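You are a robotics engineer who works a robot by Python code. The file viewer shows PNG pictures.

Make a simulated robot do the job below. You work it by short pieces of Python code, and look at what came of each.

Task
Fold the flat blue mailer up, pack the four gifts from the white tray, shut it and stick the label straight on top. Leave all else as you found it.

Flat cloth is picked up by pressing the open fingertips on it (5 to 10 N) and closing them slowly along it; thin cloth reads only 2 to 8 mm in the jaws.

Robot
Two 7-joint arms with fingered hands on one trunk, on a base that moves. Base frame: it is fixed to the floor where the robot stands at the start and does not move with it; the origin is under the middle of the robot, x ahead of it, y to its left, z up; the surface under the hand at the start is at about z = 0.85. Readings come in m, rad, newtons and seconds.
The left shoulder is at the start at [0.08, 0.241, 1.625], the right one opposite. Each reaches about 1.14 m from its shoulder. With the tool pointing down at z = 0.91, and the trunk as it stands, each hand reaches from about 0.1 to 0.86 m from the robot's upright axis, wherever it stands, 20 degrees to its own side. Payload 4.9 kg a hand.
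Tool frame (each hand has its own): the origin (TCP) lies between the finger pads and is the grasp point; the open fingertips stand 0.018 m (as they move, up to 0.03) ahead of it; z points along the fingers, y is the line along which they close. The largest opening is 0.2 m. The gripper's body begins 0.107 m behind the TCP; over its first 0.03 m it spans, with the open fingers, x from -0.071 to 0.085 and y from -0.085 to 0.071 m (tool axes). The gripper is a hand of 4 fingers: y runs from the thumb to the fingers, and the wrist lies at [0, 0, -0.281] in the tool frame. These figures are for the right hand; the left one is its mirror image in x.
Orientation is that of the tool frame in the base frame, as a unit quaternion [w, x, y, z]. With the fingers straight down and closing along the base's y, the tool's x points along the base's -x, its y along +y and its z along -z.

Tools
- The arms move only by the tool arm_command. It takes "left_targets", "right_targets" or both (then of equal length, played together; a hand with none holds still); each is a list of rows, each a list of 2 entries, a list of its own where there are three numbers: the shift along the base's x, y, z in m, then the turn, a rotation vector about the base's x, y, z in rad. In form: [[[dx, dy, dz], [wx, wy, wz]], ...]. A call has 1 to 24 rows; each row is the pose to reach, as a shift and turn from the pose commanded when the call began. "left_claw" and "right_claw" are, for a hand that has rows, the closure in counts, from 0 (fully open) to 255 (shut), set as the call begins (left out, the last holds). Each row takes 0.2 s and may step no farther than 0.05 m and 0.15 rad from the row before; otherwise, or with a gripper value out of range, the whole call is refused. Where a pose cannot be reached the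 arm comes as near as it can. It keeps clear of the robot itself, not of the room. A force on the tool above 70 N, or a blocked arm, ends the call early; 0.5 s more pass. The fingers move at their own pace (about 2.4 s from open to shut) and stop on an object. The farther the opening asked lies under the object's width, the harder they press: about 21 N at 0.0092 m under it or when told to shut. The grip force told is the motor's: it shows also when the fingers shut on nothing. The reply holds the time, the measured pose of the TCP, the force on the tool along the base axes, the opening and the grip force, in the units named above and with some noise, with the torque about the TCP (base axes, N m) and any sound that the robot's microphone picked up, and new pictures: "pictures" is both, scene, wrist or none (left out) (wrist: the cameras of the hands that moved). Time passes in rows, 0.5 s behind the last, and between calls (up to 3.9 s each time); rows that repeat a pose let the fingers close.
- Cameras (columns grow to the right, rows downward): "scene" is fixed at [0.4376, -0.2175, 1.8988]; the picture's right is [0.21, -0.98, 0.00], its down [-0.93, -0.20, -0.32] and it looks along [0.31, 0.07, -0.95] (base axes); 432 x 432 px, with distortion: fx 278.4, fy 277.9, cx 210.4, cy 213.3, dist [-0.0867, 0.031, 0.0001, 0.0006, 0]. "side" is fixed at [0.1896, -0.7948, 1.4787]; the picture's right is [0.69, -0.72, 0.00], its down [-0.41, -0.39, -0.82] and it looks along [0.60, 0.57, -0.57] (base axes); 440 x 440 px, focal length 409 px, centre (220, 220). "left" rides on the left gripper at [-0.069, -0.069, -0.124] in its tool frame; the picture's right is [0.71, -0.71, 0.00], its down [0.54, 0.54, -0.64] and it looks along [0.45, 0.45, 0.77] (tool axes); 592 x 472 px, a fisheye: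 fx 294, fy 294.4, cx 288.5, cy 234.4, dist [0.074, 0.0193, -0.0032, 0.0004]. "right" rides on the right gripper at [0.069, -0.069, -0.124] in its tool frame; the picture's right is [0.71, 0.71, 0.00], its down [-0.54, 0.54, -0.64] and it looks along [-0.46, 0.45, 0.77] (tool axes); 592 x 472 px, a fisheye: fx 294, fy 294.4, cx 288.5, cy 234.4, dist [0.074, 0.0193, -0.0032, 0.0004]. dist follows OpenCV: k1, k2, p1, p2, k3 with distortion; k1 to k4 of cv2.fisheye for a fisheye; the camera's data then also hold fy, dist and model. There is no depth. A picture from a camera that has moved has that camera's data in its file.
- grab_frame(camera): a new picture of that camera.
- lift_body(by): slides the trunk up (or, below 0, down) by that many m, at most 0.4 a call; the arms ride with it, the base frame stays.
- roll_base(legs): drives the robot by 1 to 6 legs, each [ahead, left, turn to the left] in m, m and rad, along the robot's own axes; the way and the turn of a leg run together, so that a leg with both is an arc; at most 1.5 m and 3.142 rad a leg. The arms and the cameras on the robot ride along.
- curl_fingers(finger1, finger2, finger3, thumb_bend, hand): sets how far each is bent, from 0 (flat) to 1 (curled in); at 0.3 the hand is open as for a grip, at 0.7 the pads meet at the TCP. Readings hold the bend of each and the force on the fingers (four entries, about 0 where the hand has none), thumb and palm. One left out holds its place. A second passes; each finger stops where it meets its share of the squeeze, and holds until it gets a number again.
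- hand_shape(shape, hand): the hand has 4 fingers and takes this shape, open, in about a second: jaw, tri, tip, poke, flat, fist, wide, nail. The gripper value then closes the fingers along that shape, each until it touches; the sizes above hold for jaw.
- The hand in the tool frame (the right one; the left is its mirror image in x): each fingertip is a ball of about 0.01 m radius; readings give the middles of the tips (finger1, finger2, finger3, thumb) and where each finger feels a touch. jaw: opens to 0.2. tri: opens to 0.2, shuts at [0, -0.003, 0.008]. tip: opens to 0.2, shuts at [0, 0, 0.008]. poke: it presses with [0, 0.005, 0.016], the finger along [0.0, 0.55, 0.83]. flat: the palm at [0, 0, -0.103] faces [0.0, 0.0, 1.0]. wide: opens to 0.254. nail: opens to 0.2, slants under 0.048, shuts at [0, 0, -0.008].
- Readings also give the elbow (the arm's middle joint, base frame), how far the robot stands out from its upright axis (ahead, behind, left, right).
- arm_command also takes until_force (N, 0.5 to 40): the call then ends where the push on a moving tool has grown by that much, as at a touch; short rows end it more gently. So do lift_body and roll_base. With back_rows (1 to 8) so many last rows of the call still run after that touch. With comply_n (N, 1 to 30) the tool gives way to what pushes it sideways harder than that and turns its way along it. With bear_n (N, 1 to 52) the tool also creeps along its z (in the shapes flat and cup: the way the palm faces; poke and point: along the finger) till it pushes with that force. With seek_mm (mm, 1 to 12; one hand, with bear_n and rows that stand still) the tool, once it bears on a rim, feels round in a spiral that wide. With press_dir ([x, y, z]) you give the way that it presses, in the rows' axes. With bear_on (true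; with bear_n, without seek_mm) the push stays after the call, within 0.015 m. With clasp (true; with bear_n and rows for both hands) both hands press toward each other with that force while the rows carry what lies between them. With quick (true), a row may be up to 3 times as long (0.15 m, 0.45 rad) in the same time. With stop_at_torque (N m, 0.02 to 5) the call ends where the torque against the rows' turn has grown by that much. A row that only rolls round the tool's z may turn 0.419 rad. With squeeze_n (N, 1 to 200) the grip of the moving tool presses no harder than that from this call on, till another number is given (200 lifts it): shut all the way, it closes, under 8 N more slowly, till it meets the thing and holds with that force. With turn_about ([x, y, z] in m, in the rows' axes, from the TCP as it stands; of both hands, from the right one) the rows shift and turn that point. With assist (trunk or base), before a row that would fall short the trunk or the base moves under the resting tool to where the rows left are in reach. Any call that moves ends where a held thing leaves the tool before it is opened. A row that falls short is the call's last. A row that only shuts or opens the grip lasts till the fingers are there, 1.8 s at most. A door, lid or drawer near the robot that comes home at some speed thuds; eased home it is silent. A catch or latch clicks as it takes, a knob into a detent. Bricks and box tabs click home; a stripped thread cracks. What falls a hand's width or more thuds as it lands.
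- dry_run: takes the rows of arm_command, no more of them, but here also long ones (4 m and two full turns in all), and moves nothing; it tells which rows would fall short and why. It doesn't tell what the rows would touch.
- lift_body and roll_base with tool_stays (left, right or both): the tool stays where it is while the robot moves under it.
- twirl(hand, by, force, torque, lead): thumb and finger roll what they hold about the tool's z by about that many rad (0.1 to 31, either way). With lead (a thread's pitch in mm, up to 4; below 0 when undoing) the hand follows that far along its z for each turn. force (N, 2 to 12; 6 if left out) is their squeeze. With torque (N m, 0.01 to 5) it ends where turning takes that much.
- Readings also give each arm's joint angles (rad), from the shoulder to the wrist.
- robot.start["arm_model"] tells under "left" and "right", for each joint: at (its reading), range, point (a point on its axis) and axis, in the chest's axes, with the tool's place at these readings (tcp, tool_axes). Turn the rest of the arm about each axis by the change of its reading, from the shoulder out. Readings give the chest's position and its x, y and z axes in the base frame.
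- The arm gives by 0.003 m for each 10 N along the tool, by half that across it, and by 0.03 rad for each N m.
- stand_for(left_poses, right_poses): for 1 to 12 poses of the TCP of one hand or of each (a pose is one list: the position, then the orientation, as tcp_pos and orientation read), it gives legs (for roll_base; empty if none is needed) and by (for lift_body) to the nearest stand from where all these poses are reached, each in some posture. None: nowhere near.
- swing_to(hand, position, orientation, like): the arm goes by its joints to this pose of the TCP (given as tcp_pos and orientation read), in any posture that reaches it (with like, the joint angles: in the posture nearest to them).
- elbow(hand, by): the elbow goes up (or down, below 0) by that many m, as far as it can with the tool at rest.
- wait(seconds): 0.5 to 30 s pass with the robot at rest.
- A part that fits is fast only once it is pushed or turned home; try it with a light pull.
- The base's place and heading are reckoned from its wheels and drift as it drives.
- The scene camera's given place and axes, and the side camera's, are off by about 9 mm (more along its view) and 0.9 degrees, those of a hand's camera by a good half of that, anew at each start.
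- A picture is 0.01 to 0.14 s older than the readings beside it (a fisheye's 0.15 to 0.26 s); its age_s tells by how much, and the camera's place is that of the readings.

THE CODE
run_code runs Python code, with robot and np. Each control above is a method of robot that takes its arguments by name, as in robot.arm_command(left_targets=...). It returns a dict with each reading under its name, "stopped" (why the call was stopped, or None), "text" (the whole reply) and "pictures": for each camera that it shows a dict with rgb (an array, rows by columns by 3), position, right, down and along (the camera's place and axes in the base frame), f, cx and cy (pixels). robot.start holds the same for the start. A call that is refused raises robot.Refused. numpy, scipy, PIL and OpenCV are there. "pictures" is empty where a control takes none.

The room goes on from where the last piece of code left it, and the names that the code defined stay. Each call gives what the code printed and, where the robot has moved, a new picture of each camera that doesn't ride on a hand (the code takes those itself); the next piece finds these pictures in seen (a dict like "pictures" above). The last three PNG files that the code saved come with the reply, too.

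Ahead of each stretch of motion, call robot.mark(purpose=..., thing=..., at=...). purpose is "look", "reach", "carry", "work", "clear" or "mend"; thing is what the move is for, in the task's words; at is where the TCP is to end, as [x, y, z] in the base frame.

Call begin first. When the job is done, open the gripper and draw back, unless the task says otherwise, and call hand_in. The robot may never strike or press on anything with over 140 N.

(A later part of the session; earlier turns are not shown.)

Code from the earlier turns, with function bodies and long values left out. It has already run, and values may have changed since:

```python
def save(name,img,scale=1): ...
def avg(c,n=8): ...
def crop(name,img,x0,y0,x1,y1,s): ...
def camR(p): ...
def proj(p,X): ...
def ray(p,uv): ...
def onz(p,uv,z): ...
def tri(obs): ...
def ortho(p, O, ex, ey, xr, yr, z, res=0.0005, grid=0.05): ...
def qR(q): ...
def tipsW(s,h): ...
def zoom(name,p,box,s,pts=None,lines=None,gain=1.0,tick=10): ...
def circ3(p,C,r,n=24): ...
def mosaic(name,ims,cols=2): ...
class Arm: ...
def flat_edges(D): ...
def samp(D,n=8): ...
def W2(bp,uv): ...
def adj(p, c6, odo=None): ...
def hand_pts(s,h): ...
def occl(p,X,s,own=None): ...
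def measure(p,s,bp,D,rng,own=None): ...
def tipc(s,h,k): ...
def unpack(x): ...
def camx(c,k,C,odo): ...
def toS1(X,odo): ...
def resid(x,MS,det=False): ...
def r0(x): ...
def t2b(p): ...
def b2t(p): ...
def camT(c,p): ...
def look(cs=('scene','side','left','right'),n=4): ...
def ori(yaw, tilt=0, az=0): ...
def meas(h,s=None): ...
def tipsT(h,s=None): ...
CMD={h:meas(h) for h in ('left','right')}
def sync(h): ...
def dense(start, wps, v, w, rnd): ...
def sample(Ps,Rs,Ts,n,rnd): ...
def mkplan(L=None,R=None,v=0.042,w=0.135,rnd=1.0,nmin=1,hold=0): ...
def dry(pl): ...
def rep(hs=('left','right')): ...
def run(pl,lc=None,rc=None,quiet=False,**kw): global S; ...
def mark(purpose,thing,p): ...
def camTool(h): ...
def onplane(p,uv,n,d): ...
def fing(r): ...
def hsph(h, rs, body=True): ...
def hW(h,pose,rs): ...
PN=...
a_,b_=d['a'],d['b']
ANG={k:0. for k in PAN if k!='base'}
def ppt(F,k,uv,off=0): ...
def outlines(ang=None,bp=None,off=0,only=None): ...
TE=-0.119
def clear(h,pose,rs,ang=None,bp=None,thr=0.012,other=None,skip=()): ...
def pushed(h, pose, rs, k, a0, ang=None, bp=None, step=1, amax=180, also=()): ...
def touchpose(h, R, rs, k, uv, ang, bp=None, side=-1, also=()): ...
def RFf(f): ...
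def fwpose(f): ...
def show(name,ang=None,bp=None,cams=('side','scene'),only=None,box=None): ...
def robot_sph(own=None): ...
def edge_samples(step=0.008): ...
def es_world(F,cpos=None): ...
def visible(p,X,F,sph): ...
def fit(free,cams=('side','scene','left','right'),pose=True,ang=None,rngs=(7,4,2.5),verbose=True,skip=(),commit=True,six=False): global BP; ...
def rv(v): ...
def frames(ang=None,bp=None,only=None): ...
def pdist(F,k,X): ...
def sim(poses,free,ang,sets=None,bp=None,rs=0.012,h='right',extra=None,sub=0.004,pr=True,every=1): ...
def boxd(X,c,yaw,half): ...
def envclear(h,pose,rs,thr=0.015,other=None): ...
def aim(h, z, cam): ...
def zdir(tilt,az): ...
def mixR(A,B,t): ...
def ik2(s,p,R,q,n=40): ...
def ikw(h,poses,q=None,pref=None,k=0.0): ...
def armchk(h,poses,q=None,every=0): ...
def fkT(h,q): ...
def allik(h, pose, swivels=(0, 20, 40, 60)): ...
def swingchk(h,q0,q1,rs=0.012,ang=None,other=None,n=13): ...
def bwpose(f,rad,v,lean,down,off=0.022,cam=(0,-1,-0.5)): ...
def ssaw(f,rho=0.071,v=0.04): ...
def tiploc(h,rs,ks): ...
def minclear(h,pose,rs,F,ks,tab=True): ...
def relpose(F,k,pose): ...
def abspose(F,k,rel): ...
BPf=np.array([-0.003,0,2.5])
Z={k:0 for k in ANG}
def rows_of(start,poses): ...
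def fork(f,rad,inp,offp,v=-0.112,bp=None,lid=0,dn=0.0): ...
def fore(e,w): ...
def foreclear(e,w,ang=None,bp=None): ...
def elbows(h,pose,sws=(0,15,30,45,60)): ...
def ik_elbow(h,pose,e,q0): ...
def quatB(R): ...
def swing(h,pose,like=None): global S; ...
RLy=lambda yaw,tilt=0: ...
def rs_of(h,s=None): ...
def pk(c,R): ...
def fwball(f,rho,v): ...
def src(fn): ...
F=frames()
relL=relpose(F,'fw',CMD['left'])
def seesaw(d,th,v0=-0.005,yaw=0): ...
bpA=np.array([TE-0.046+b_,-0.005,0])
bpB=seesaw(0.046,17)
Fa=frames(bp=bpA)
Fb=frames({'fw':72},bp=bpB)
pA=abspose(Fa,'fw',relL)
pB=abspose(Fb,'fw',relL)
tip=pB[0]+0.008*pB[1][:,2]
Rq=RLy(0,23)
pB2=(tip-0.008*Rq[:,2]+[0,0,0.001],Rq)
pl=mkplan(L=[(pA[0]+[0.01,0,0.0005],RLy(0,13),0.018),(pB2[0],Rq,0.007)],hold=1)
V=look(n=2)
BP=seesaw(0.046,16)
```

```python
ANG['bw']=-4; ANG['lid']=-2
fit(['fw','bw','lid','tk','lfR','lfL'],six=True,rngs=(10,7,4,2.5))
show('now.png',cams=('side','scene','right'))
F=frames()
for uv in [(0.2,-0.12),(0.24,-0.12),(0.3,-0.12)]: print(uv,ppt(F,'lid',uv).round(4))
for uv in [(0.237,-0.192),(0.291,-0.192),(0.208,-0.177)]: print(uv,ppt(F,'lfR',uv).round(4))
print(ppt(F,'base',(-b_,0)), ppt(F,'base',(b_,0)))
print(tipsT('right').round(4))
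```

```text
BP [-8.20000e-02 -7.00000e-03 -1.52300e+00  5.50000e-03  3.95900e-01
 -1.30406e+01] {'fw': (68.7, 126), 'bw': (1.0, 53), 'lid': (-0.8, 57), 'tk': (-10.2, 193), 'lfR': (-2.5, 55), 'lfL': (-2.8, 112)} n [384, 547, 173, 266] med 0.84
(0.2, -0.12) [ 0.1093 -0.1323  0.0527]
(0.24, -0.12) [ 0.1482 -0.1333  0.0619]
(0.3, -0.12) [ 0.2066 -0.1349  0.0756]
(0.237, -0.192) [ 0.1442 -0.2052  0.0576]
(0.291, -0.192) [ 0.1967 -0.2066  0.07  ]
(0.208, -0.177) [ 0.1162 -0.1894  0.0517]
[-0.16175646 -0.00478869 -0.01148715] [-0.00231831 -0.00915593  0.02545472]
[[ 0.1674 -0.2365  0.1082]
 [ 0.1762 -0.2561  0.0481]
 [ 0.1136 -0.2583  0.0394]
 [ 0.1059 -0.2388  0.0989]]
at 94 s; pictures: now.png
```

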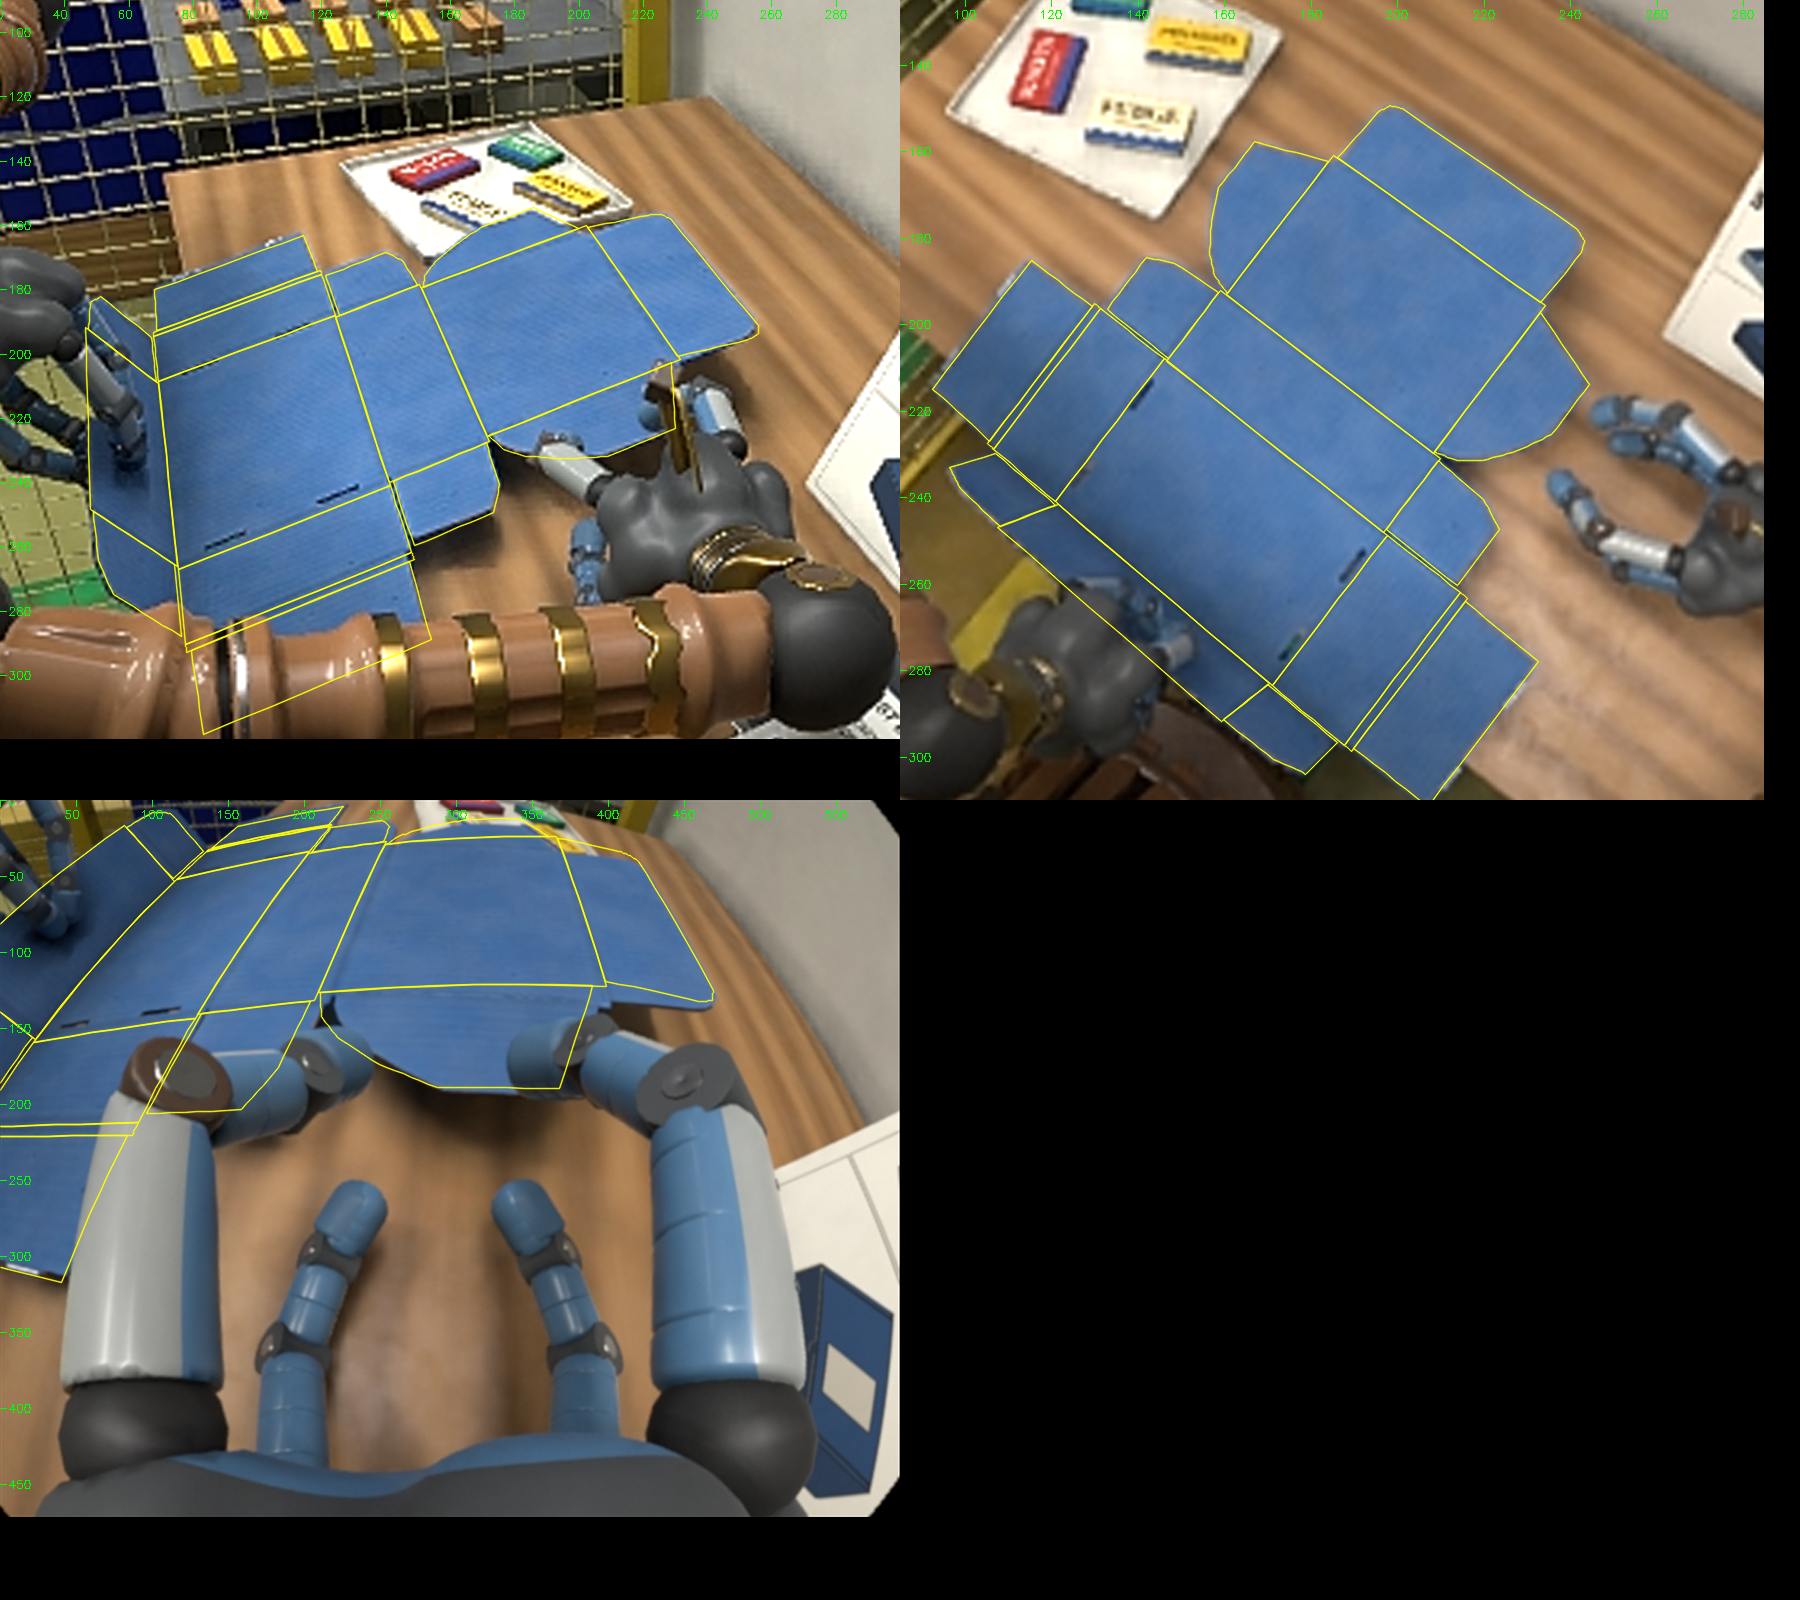

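```python
BPs=BP.copy()
bp2=BP.copy(); dth=2.5; bp2[5]-=dth; bp2[3]+=0.037*np.radians(dth)
F=frames(bp=bp2); pt=ppt(F,'lid',(0.238,-0.108)); print(pt)
Q1=aim('right',zdir(73,90),(-np.sin(np.radians(15)),0,np.cos(np.radians(15))))
p1=pt-0.008*Q1[:,2]
pre=np.array([p1[0],-0.215,p1[2]-0.001])
pl=mkplan(R=[(pre,Q1,0.012),(p1,Q1,0.022)])
for i,ps in enumerate(pl['right']):
    print(ps[0].round(3),clear('right',ps,[0.045]*4,bp=bp2,thr=0.02),envclear('right',ps,[0.045]*4))
for r in (0.035,0.03,0.02): print(r,clear('right',(p1,Q1),[r]*4,bp=bp2,thr=0.02))
print(clear('right',(p1,Q1),[0.045]*4,bp=BP,thr=0.02))
armchk('right',pl['right'])
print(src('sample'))
```

```text
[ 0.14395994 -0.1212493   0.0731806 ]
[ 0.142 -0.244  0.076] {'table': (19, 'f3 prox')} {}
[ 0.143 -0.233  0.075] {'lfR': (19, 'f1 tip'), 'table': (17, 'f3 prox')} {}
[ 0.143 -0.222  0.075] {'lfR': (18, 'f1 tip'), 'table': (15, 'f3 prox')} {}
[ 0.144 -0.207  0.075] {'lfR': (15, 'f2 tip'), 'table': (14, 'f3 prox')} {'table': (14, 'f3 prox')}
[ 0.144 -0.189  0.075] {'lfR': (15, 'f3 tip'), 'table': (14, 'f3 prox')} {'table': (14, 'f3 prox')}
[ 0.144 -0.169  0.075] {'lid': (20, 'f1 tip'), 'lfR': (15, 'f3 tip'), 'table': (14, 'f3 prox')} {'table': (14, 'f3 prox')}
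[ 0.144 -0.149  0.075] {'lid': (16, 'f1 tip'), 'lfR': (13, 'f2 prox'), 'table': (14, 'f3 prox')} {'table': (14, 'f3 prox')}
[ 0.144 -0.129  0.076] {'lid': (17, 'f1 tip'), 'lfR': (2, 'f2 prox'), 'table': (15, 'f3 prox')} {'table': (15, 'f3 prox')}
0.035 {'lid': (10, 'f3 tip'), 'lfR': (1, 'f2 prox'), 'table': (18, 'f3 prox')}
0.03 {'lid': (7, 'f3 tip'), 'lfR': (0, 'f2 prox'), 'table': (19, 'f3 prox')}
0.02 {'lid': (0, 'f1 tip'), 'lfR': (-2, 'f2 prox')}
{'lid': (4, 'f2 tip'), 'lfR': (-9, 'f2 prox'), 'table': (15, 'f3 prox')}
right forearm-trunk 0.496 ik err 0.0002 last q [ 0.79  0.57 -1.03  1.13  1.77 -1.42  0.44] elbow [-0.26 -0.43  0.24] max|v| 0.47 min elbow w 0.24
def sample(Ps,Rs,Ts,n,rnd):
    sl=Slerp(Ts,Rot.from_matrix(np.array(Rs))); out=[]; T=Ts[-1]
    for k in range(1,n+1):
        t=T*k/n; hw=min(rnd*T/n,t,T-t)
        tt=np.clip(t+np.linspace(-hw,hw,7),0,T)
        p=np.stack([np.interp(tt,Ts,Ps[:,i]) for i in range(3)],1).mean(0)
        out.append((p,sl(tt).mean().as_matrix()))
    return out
at 94 s; pictures: none, as the robot has not moved
```

```python
pt=ppt(F,'lid',(0.238,-0.118))
Q1=aim('right',zdir(74,90),(-np.sin(np.radians(15)),0,np.cos(np.radians(15))))
p1=pt-0.008*Q1[:,2]
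pre=np.array([p1[0],-0.215,p1[2]-0.002])
pL=CMD['left'][0]+[-0.001,0,-0.0035]
pl=mkplan(R=[(pre,Q1,0.013),(p1,Q1,0.022)])
n=len(pl['right']); pl['left']=[(CMD['left'][0]+(pL-CMD['left'][0])*min(1,(i+1)/2),CMD['left'][1]) for i in range(n)]
for r in (0.045,0.03,0.02): print(r,clear('right',(p1,Q1),[r]*4,bp=bp2,thr=0.02))
mark('reach','blue mailer lid',p1)
run(pl)
V=look(n=2); BP=bp2.copy()
fit(['fw','bw','lid','tk','lfR','lfL'],six=True,rngs=(7,4,2.5))
show('now.png',cams=('side','scene','right'))
print(tipsT('right').round(4)); print(clear('right',meas('right'),rs_of('right'),thr=0.03))
```

```text
0.045 {'lid': (17, 'f1 tip'), 'lfR': (9, 'f2 prox'), 'table': (13, 'f3 prox')}
0.03 {'lid': (7, 'f1 tip'), 'lfR': (6, 'f2 prox'), 'table': (18, 'f3 prox')}
0.02 {'lid': (0, 'f1 tip'), 'lfR': (0, 'f3 tip')}
R p [ 0.14   -0.1398  0.0749] z [-0.    0.96 -0.28] F [ 0.2 -0.1  0. ] w 0.0698 g 0.0 ff [0.0, 0.0, 0.1, 0.1, 0.0, 0.1] q [0.82, 0.56, -1.02, 1.14, 1.77, -1.45, 0.44]
L p [-0.1968 -0.0399  0.0388] z [ 0.39 -0.   -0.92] F [-1.1  0.5  2.8] w 0.0047 g 11.7 ff [14.3, 14.5, 21.7, 0.1, 11.7, 0.0] q [0.62, 0.79, -2.22, 2.3, 0.21, -1.81, 0.98]
t 96.0 stopped: None ["left joints allow a turn about the tool's z of: [5.061, -2.618]", "right joints allow a turn about the tool's z of: [2.618, -3.316]"]
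BP [-8.6200e-02 -6.9000e-03 -1.2516e+00  9.7000e-03  4.3900e-01 -1.8255e+01] {'fw': (74.7, 99), 'bw': (0.8, 50), 'lid': (-1.9, 62), 'tk': (-2.7, 143), 'lfR': (10.8, 35), 'lfL': (-1.1, 114)} n [346, 531, 137, 246] med 0.78
[[ 0.1616 -0.1213  0.1106]
 [ 0.1786 -0.1386  0.0515]
 [ 0.1176 -0.143   0.0352]
 [ 0.1019 -0.1258  0.0938]]
{'lid': (4, 'f1 tip'), 'lfR': (6, 'th tip'), 'table': (13, 'f3 prox')}
at 96 s; pictures: scene, side, now.png
```

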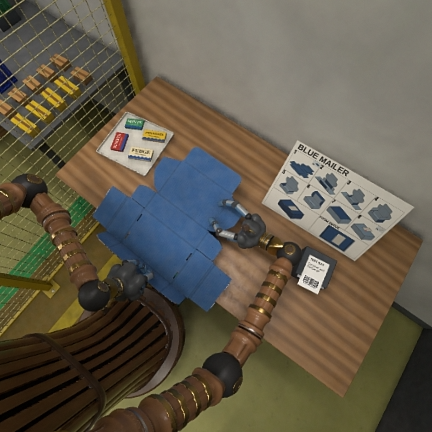

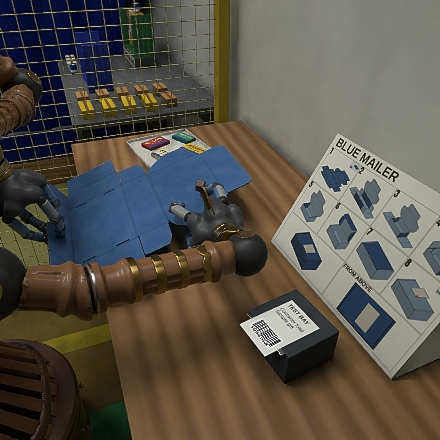

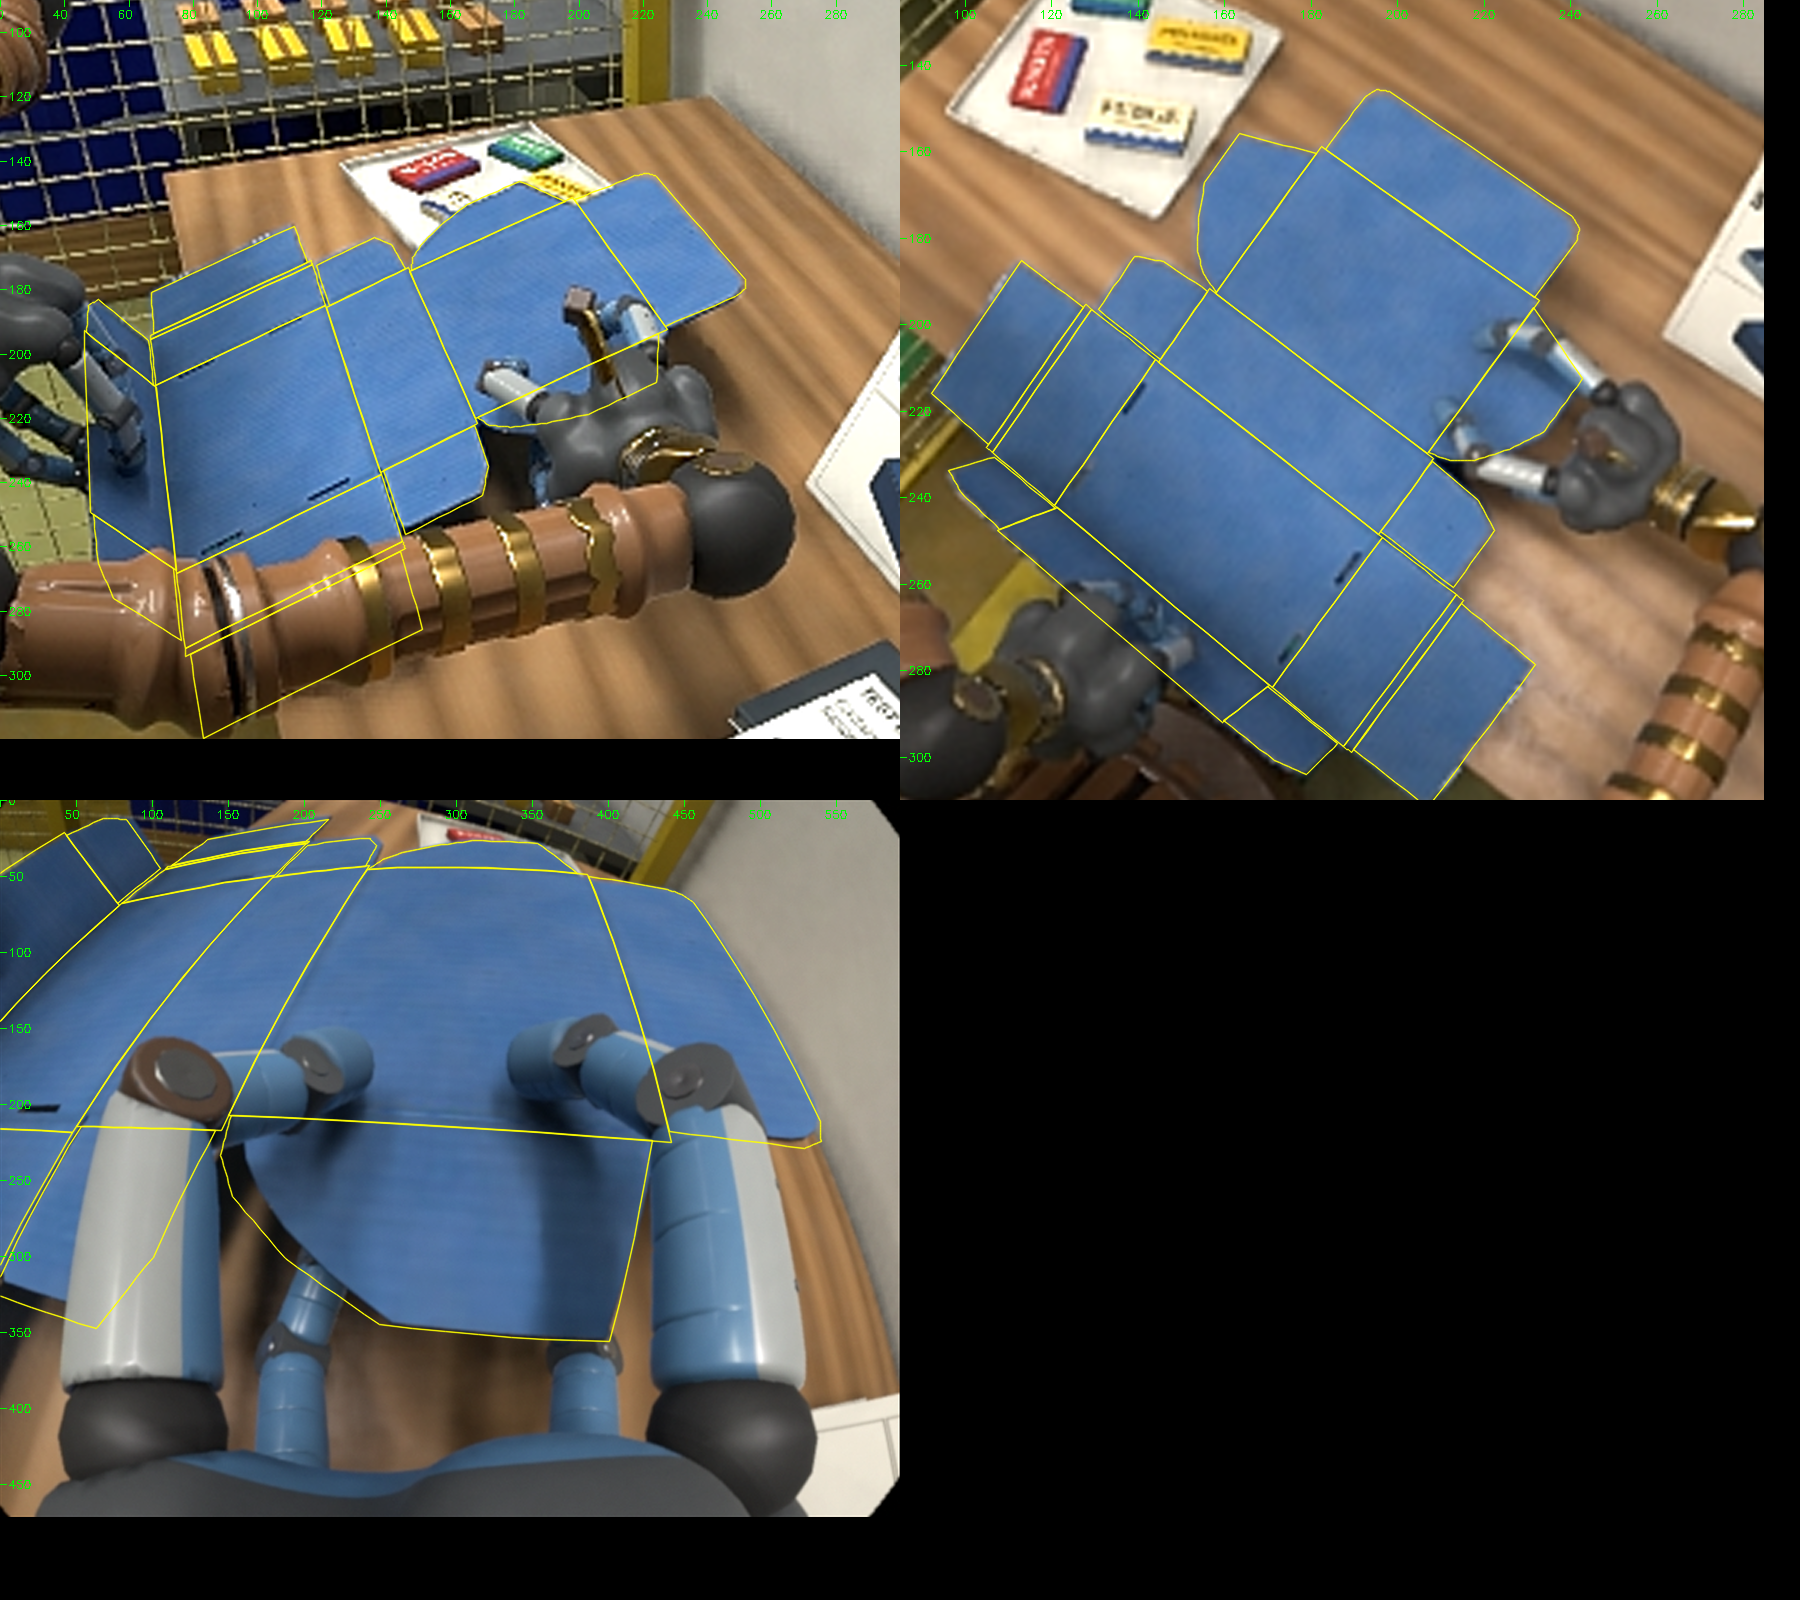

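```python
print(BPf); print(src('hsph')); print(PN)
BPf=np.array([0.0,-0.005,0.0])
for f,lid in ((42,0),(90,0),(125,0),(155,-6),(155,-20)):
  for inp in (10,0,-10,-20):
    row=[]
    for offp in ((20,15,10) if f<60 else (10,0,-10) if f<100 else (-10,-20,-28)):
        ps=fork(f,0.105,inp,offp,v=-0.11,lid=lid)
        c=clear('right',ps,[0.02]*4,ang={**Z,'bw':f,'fw':90,'lid':lid},bp=BPf,thr=0.008,skip=('lid',)); c.update(envclear('right',ps,[0.02]*4,thr=0.008))
        row.append((offp,c))
    print(f,lid,inp,row)
```

```text
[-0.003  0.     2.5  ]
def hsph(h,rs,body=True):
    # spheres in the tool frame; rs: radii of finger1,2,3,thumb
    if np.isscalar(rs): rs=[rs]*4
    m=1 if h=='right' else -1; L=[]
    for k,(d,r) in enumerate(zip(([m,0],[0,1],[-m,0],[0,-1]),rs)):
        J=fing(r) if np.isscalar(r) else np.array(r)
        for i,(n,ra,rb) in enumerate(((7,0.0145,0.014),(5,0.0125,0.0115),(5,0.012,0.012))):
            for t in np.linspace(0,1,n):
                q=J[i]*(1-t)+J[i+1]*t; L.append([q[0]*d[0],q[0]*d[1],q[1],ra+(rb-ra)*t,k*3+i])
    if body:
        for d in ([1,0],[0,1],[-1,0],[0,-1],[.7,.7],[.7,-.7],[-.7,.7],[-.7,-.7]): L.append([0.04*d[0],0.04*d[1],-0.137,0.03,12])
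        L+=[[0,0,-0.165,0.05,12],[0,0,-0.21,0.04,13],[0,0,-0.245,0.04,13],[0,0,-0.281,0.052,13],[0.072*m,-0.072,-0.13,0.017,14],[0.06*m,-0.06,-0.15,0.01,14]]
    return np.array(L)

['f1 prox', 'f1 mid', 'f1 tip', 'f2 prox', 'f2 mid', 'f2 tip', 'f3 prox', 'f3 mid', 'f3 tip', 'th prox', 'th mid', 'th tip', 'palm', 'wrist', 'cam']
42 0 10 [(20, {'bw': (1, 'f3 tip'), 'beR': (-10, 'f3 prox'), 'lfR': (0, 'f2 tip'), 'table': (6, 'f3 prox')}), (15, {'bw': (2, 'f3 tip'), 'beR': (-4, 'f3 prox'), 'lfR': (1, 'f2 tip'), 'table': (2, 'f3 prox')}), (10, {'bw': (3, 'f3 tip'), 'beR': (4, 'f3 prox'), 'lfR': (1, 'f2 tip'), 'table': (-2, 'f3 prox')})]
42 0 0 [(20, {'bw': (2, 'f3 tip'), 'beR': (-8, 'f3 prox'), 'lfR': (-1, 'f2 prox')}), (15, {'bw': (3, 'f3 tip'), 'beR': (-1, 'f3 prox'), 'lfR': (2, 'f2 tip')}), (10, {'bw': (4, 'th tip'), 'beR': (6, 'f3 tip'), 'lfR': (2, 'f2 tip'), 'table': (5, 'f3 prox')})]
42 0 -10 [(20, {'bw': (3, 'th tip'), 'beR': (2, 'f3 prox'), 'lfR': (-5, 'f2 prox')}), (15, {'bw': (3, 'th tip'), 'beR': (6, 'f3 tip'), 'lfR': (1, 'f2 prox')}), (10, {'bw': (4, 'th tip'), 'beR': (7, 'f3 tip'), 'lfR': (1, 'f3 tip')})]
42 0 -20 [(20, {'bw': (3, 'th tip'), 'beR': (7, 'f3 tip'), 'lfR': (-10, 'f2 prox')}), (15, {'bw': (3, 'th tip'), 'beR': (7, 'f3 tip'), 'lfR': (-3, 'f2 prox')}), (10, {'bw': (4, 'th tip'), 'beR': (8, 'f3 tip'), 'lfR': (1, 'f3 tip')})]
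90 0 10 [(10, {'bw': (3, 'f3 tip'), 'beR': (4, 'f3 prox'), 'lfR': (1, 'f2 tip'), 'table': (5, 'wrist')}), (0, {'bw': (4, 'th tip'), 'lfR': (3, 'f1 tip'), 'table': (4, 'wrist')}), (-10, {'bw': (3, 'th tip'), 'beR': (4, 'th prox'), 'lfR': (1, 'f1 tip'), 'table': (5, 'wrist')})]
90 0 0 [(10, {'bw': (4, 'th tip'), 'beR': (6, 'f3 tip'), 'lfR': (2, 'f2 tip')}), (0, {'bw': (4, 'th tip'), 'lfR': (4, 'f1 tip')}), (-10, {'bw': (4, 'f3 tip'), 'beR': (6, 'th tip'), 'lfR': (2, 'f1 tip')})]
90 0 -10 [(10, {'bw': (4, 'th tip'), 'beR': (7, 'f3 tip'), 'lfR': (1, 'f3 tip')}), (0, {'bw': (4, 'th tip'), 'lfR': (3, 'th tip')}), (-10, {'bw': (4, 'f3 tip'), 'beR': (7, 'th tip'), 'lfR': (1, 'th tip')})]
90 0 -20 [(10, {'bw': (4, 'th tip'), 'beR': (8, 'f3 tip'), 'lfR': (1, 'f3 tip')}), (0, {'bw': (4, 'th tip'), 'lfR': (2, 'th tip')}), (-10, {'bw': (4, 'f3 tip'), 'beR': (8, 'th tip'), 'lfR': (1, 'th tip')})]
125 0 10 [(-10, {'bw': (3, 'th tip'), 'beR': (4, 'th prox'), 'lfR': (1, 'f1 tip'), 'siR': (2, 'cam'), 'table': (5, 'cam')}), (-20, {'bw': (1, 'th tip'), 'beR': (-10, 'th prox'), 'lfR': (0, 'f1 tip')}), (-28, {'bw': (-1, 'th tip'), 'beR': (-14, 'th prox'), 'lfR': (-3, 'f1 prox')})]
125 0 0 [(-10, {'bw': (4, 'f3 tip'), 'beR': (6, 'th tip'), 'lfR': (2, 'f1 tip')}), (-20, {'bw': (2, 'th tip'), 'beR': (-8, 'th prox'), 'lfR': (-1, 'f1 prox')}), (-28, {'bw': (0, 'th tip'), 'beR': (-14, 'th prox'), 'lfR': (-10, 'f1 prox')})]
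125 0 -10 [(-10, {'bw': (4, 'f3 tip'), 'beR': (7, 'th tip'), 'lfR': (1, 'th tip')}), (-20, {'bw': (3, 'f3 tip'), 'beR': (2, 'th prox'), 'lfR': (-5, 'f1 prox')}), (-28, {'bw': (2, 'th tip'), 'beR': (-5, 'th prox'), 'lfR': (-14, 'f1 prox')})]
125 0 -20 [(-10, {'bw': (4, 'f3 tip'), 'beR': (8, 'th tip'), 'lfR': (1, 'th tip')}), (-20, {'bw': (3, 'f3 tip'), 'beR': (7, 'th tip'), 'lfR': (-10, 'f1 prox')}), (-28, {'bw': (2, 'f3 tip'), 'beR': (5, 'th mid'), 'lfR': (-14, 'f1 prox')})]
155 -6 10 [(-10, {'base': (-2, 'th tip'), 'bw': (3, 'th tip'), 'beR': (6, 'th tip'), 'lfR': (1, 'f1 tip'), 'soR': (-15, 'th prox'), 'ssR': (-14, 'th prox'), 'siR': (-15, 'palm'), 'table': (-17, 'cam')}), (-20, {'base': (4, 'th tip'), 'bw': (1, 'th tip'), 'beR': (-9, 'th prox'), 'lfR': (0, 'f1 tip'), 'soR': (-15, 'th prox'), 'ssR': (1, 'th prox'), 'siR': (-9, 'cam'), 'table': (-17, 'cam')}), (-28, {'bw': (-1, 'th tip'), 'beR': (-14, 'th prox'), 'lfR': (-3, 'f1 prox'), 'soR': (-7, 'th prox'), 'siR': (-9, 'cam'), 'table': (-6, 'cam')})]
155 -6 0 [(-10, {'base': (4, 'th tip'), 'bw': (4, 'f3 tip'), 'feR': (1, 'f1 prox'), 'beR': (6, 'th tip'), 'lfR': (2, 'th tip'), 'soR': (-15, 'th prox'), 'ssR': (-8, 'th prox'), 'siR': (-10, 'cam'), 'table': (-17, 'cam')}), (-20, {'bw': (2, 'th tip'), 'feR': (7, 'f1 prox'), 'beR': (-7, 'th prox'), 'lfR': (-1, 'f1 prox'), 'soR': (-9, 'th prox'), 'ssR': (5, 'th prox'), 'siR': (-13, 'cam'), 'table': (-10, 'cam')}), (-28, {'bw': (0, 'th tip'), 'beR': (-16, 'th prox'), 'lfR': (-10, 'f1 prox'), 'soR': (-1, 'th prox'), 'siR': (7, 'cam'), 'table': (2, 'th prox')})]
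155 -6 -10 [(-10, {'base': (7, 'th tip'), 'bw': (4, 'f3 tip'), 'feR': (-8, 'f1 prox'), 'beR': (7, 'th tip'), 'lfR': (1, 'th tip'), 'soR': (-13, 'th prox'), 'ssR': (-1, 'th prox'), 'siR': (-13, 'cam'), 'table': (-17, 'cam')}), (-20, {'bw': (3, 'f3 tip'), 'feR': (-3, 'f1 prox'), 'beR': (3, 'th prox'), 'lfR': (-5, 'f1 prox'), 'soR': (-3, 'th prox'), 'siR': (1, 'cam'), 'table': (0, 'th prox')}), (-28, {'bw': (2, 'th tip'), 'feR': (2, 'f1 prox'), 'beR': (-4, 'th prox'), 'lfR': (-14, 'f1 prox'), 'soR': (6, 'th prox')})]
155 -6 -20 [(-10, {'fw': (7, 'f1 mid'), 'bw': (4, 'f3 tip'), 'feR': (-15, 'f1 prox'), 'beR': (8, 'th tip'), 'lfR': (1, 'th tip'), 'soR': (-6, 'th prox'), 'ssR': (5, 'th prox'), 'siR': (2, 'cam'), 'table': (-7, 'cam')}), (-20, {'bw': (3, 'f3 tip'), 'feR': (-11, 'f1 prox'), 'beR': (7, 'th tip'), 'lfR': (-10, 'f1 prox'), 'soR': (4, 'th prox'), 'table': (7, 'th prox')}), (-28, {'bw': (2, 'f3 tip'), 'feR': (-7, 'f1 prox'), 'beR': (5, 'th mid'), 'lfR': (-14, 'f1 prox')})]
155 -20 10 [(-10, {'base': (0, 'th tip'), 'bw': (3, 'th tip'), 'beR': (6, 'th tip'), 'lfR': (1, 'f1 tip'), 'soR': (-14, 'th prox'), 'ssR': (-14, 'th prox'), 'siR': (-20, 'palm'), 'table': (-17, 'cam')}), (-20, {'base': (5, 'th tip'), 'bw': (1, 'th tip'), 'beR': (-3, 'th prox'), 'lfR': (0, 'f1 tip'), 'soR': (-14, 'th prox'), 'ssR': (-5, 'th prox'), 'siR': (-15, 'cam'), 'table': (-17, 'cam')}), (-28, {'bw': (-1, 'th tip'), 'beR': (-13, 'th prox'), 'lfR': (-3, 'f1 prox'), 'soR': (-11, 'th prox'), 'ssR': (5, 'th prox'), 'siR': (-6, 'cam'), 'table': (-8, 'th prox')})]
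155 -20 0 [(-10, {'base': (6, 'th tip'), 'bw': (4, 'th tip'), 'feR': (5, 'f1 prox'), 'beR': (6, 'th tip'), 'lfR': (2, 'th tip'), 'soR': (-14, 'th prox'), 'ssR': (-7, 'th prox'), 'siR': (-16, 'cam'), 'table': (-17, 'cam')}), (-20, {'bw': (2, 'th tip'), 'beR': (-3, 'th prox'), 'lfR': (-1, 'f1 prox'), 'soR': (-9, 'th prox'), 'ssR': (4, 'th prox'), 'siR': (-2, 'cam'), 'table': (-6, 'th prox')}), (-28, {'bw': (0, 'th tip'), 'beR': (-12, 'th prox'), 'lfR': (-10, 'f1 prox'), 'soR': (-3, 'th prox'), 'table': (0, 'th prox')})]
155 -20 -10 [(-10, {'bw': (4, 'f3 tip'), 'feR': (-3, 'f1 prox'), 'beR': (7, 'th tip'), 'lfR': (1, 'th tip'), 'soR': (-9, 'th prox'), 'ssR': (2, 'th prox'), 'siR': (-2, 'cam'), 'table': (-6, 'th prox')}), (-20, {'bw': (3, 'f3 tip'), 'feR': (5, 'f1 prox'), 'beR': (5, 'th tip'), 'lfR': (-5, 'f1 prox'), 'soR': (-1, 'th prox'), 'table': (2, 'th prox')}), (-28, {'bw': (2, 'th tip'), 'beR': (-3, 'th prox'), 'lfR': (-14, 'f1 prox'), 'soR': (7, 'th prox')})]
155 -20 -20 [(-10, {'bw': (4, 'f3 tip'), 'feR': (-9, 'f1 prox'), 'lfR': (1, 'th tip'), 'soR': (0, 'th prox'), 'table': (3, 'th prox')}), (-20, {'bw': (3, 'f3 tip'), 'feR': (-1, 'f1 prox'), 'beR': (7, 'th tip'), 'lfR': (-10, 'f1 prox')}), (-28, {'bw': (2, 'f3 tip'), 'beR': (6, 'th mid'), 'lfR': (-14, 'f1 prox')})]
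at 96 s; pictures: none, as the robot has not moved
```

```python
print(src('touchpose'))
def ramp(uf,th,v0=-0.007,yaw=-1.2,wf=0.0):
    t=np.radians(th); return np.array([uf+b_*np.cos(t),v0,yaw,wf+b_*np.sin(t),0,-th])
ANG.update(lfR=0,lfL=0,tk=-2,bw=0,lid=0)
F=frames(); relL=relpose(F,'fw',meas('left')); print('relL',relL[0], ppt(F,'base',(-b_,0)))
offL=CMD['left'][0]-meas('left')[0]; offR=CMD['right'][0]-meas('right')[0]; print(offL,offR)
th=15.5
bpE=ramp(TE,16.5); bpR=ramp(-0.095,th)
def lpose(bp,fw,tilt,yaw=0):
    tip=ppt(frames({'fw':fw},bp),'fw',(-b_-0.055,-0.034)); R=RLy(yaw,tilt); return (tip-0.008*R[:,2],R)
print(lpose(BP,ANG['fw'],23)[0],meas('left')[0])
for offp in (12,15,18):
  ps=fork(0,0.108,-10,offp,v=-0.11,bp=bpR)
  print(offp,ps[0].round(4),ps[1][:,2].round(2),clear('right',ps,[0.028]*4,bp=bpR,thr=0.012),envclear('right',ps,[0.028]*4))
  print('     ',clear('right',ps,[0.02]*4,bp=bpR,thr=0.012))
```

```text
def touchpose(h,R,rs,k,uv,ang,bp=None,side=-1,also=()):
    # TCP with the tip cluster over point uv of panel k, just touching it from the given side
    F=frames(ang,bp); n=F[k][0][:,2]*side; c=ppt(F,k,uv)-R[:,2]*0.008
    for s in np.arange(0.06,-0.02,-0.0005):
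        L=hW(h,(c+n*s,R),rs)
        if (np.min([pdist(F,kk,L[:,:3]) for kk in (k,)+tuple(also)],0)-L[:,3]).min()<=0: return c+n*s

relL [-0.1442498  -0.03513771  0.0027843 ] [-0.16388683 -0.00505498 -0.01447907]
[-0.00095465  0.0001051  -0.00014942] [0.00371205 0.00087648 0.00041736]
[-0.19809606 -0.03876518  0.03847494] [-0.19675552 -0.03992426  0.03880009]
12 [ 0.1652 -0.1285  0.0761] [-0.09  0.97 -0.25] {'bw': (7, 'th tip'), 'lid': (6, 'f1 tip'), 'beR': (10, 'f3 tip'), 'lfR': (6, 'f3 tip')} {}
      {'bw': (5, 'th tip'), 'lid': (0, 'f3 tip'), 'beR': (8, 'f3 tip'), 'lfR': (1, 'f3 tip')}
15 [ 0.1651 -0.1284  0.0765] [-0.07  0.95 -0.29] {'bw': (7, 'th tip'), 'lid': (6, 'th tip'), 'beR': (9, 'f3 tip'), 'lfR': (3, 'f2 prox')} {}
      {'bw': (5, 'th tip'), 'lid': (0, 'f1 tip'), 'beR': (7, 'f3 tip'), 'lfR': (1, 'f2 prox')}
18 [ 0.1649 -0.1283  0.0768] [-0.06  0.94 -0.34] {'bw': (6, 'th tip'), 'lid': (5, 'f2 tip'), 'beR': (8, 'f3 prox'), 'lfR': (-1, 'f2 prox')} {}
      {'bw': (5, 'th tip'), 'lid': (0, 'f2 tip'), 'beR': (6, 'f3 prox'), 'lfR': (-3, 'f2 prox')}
at 96 s; pictures: none, as the robot has not moved
```

```python
PR0=fork(0,0.108,-10,12,v=-0.11,bp=bpR)
Ls=[];Rs_=[];bps=[]
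n=7
for i in range(1,n+1):
    t=i/n; uf=-0.1639+(0.069)*t
    thh=18.2+(th-18.2)*min(1,t*1.5)
    wf=min(0,(uf-TE)*np.tan(np.radians(thh)))
    bp=ramp(uf,thh,wf=wf); bps.append(bp)
    lp=lpose(bp,75+3*t,23+1*t); Ls.append((lp[0]+[0.0003,-0.001,0],lp[1]))
    m=meas('right'); rp=(m[0]+(PR0[0]-m[0])*t+[0,0,0.011*np.sin(np.pi*min(1,t*1.0))*(1-t)*2],mixR(m[1],PR0[1],t)); Rs_.append(rp)
    r=max(0.028,0.045-0.008*i)
    print(lp[0].round(3),rp[0].round(3),relpose(frames(bp=bp),'lid',rp)[0].round(3),clear('right',rp,[r]*4,bp=bp,thr=0.006))
pl={'left':Ls,'right':Rs_}
dry(pl); armchk('left',Ls); armchk('right',Rs_)
BPf=np.array([-0.077+b_,-0.007,-1.2])
FP=[fork(f,0.108,-10,np.interp(f,[42,90,125,155],[12,0,-12,-25]),v=-0.11,lid=np.interp(f,[42,125,155],[0,0,-8])) for f in np.linspace(42,155,24)]
o=armchk('right',Rs_+[(PR0[0],mixR(PR0[1],FP[0][1],t)) for t in (.3,.6)]+FP,every=4)
print(FP[0][0],PR0[0])
```

```text
[-0.187 -0.039  0.044] [ 0.144 -0.138  0.083] [ 0.232 -0.127 -0.002] {}
[-0.177 -0.039  0.048] [ 0.147 -0.137  0.088] [ 0.227 -0.125  0.003] {'lid': (5, 'f3 tip'), 'lfR': (4, 'f3 tip')}
[-0.166 -0.039  0.052] [ 0.151 -0.135  0.088] [ 0.22  -0.124  0.005] {'lid': (2, 'f3 tip'), 'lfR': (2, 'f3 tip')}
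[-0.155 -0.039  0.055] [ 0.154 -0.133  0.085] [ 0.212 -0.122  0.005] {'lid': (3, 'f3 tip'), 'lfR': (3, 'f3 tip')}
[-0.145 -0.039  0.057] [ 0.158 -0.132  0.081] [ 0.204 -0.121  0.003] {'lid': (5, 'f3 tip'), 'lfR': (5, 'f3 tip')}
[-0.134 -0.039  0.057] [ 0.162 -0.13   0.077] [ 0.198 -0.119  0.001] {'lid': (5, 'f1 tip')}
[-0.124 -0.039  0.058] [ 0.165 -0.129  0.076] [ 0.191 -0.118  0.002] {'lid': (6, 'f3 tip')}
7 rows: every row is in reach
left fingertips at the last pose, as now bent (base frame): [[0.565, 0.018, 0.895], [0.579, 0.012, 0.902], [0.586, 0.025, 0.902], [0.572, 0.034, 0.895]]
right fingertips at the last pose, as now bent (base frame): [[0.822, -0.167, 0.961], [0.833, -0.187, 0.902], [0.774, -0.171, 0.885], [0.763, -0.151, 0.944]]
left forearm-trunk 0.259 ik err 0.0001 last q [ 0.62  0.84 -2.07  2.23  0.31 -1.75  0.88] elbow [-0.2   0.37  0.29] max|v| 0.37 min elbow w 0.28
right forearm-trunk 0.500 ik err 0.0000 last q [ 0.62  0.69 -0.97  0.86  1.9  -1.51  0.29] elbow [-0.2  -0.41  0.27] max|v| 0.43 min elbow w 0.24
right forearm-trunk 0.352 ik err 0.0002 last q [ 1.19  0.17 -1.11  1.62  1.28 -1.76 -1.67] elbow [-0.4  -0.34  0.17] max|v| 0.43 min elbow w 0.17
   [ 0.78  0.58 -1.01  1.11  1.79 -1.46  0.43] [-0.26 -0.43  0.24] [ 0.15 -0.41  0.16] 0.0
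   [ 0.68  0.65 -0.98  0.96  1.86 -1.49  0.34] [-0.22 -0.42  0.26] [ 0.18 -0.4   0.15] 0.0
   [ 0.69  0.63 -0.97  0.99  1.83 -1.45  0.08] [-0.23 -0.42  0.26] [ 0.17 -0.4   0.15] 0.0
   [ 0.8   0.51 -0.96  1.17  1.77 -1.43 -0.27] [-0.28 -0.42  0.23] [ 0.13 -0.4   0.16] 0.0
   [ 0.89  0.43 -0.97  1.29  1.74 -1.48 -0.56] [-0.31 -0.41  0.21] [ 0.1  -0.4   0.16] 0.0
   [ 0.96  0.36 -0.98  1.38  1.69 -1.56 -0.87] [-0.34 -0.4   0.19] [ 0.07 -0.4   0.16] 0.0002
   [ 1.04  0.3  -1.01  1.46  1.6  -1.64 -1.18] [-0.36 -0.38  0.18] [ 0.05 -0.4   0.16] 0.0
   [ 1.11  0.24 -1.06  1.54  1.47 -1.71 -1.44] [-0.38 -0.37  0.17] [ 0.03 -0.39  0.17] 0.0
   [ 1.19  0.17 -1.11  1.62  1.28 -1.76 -1.67] [-0.4  -0.34  0.17] [ 0.01 -0.37  0.18] 0.0
[ 0.16437609 -0.1280735   0.07591141] [ 0.16519739 -0.12853012  0.07607999]
at 96 s; pictures: scene, side
```

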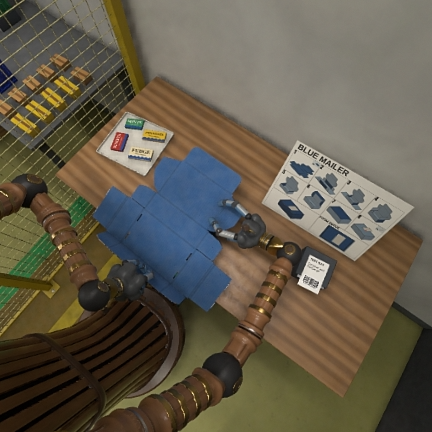

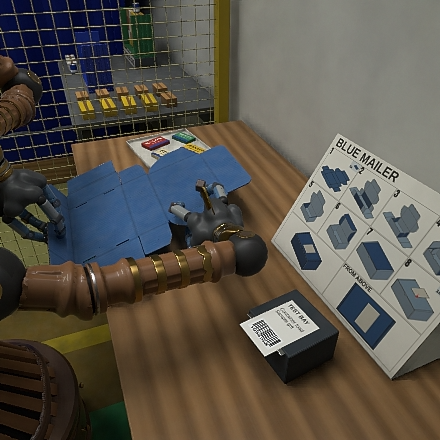

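```python
mark('carry','blue mailer: back onto the table with the lid end raised',Ls[-1][0])
pl={'left':Ls,'right':[(p+offR*0.5,R) for p,R in Rs_]}
run(pl,rc=208)
V=look(n=2); BP=bpR.copy(); ANG['fw']=76
fit(['fw','bw','lid','tk','lfL'],six=True,rngs=(7,4,2.5))
show('now.png',cams=('side','scene','right'))
print(tipsT('right').round(4)); print(clear('right',meas('right'),rs_of('right'),thr=0.02)); print(relpose(frames(),'lid',meas('right'))[0]); print(ppt(frames(),'base',(-b_,0)))
```

```text
L p [-0.1276 -0.0404  0.0627] z [ 0.39 -0.01 -0.92] F [-10.4   0.7  15.4] w 0.0056 g 11.9 ff [13.6, 18.6, 17.0, 0.1, 24.9, 0.1] q [0.62, 0.84, -2.06, 2.25, 0.31, -1.76, 0.87]
R p [ 0.1637 -0.1284  0.0775] z [-0.09  0.96 -0.25] F [ 0.2 -0.5 -0.4] w 0.0358 g 0.1 ff [0.0, 0.8, 0.1, 0.0, 0.0, 0.0] q [0.64, 0.67, -0.96, 0.91, 1.87, -1.52, 0.3]
t 97.8 stopped: None ["left joints allow a turn about the tool's z of: [4.887, -2.967]", "right joints allow a turn about the tool's z of: [2.793, -3.316]"]
BP [-3.06000e-02  2.60000e-03  2.67470e+00  2.13000e-02 -3.85600e-01
 -1.35756e+01] {'fw': (83.2, 55), 'bw': (6.5, 6), 'lid': (-5.5, 8), 'tk': (30.8, 64), 'lfL': (-0.8, 83)} n [166, 308, 99, 145] med 1.38
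[[ 0.1752 -0.1139  0.0985]
 [ 0.1875 -0.1225  0.0612]
 [ 0.1503 -0.1283  0.0515]
 [ 0.1381 -0.1194  0.0883]]
{'bw': (6, 'th tip'), 'lid': (3, 'f1 tip'), 'beR': (8, 'th tip'), 'lfR': (2, 'f1 tip'), 'table': (19, 'f3 prox')}
[ 0.19589952 -0.14016072 -0.0015221 ]
[-0.11005454 -0.00114257  0.00359939]
at 98 s; pictures: scene, side, now.png
```

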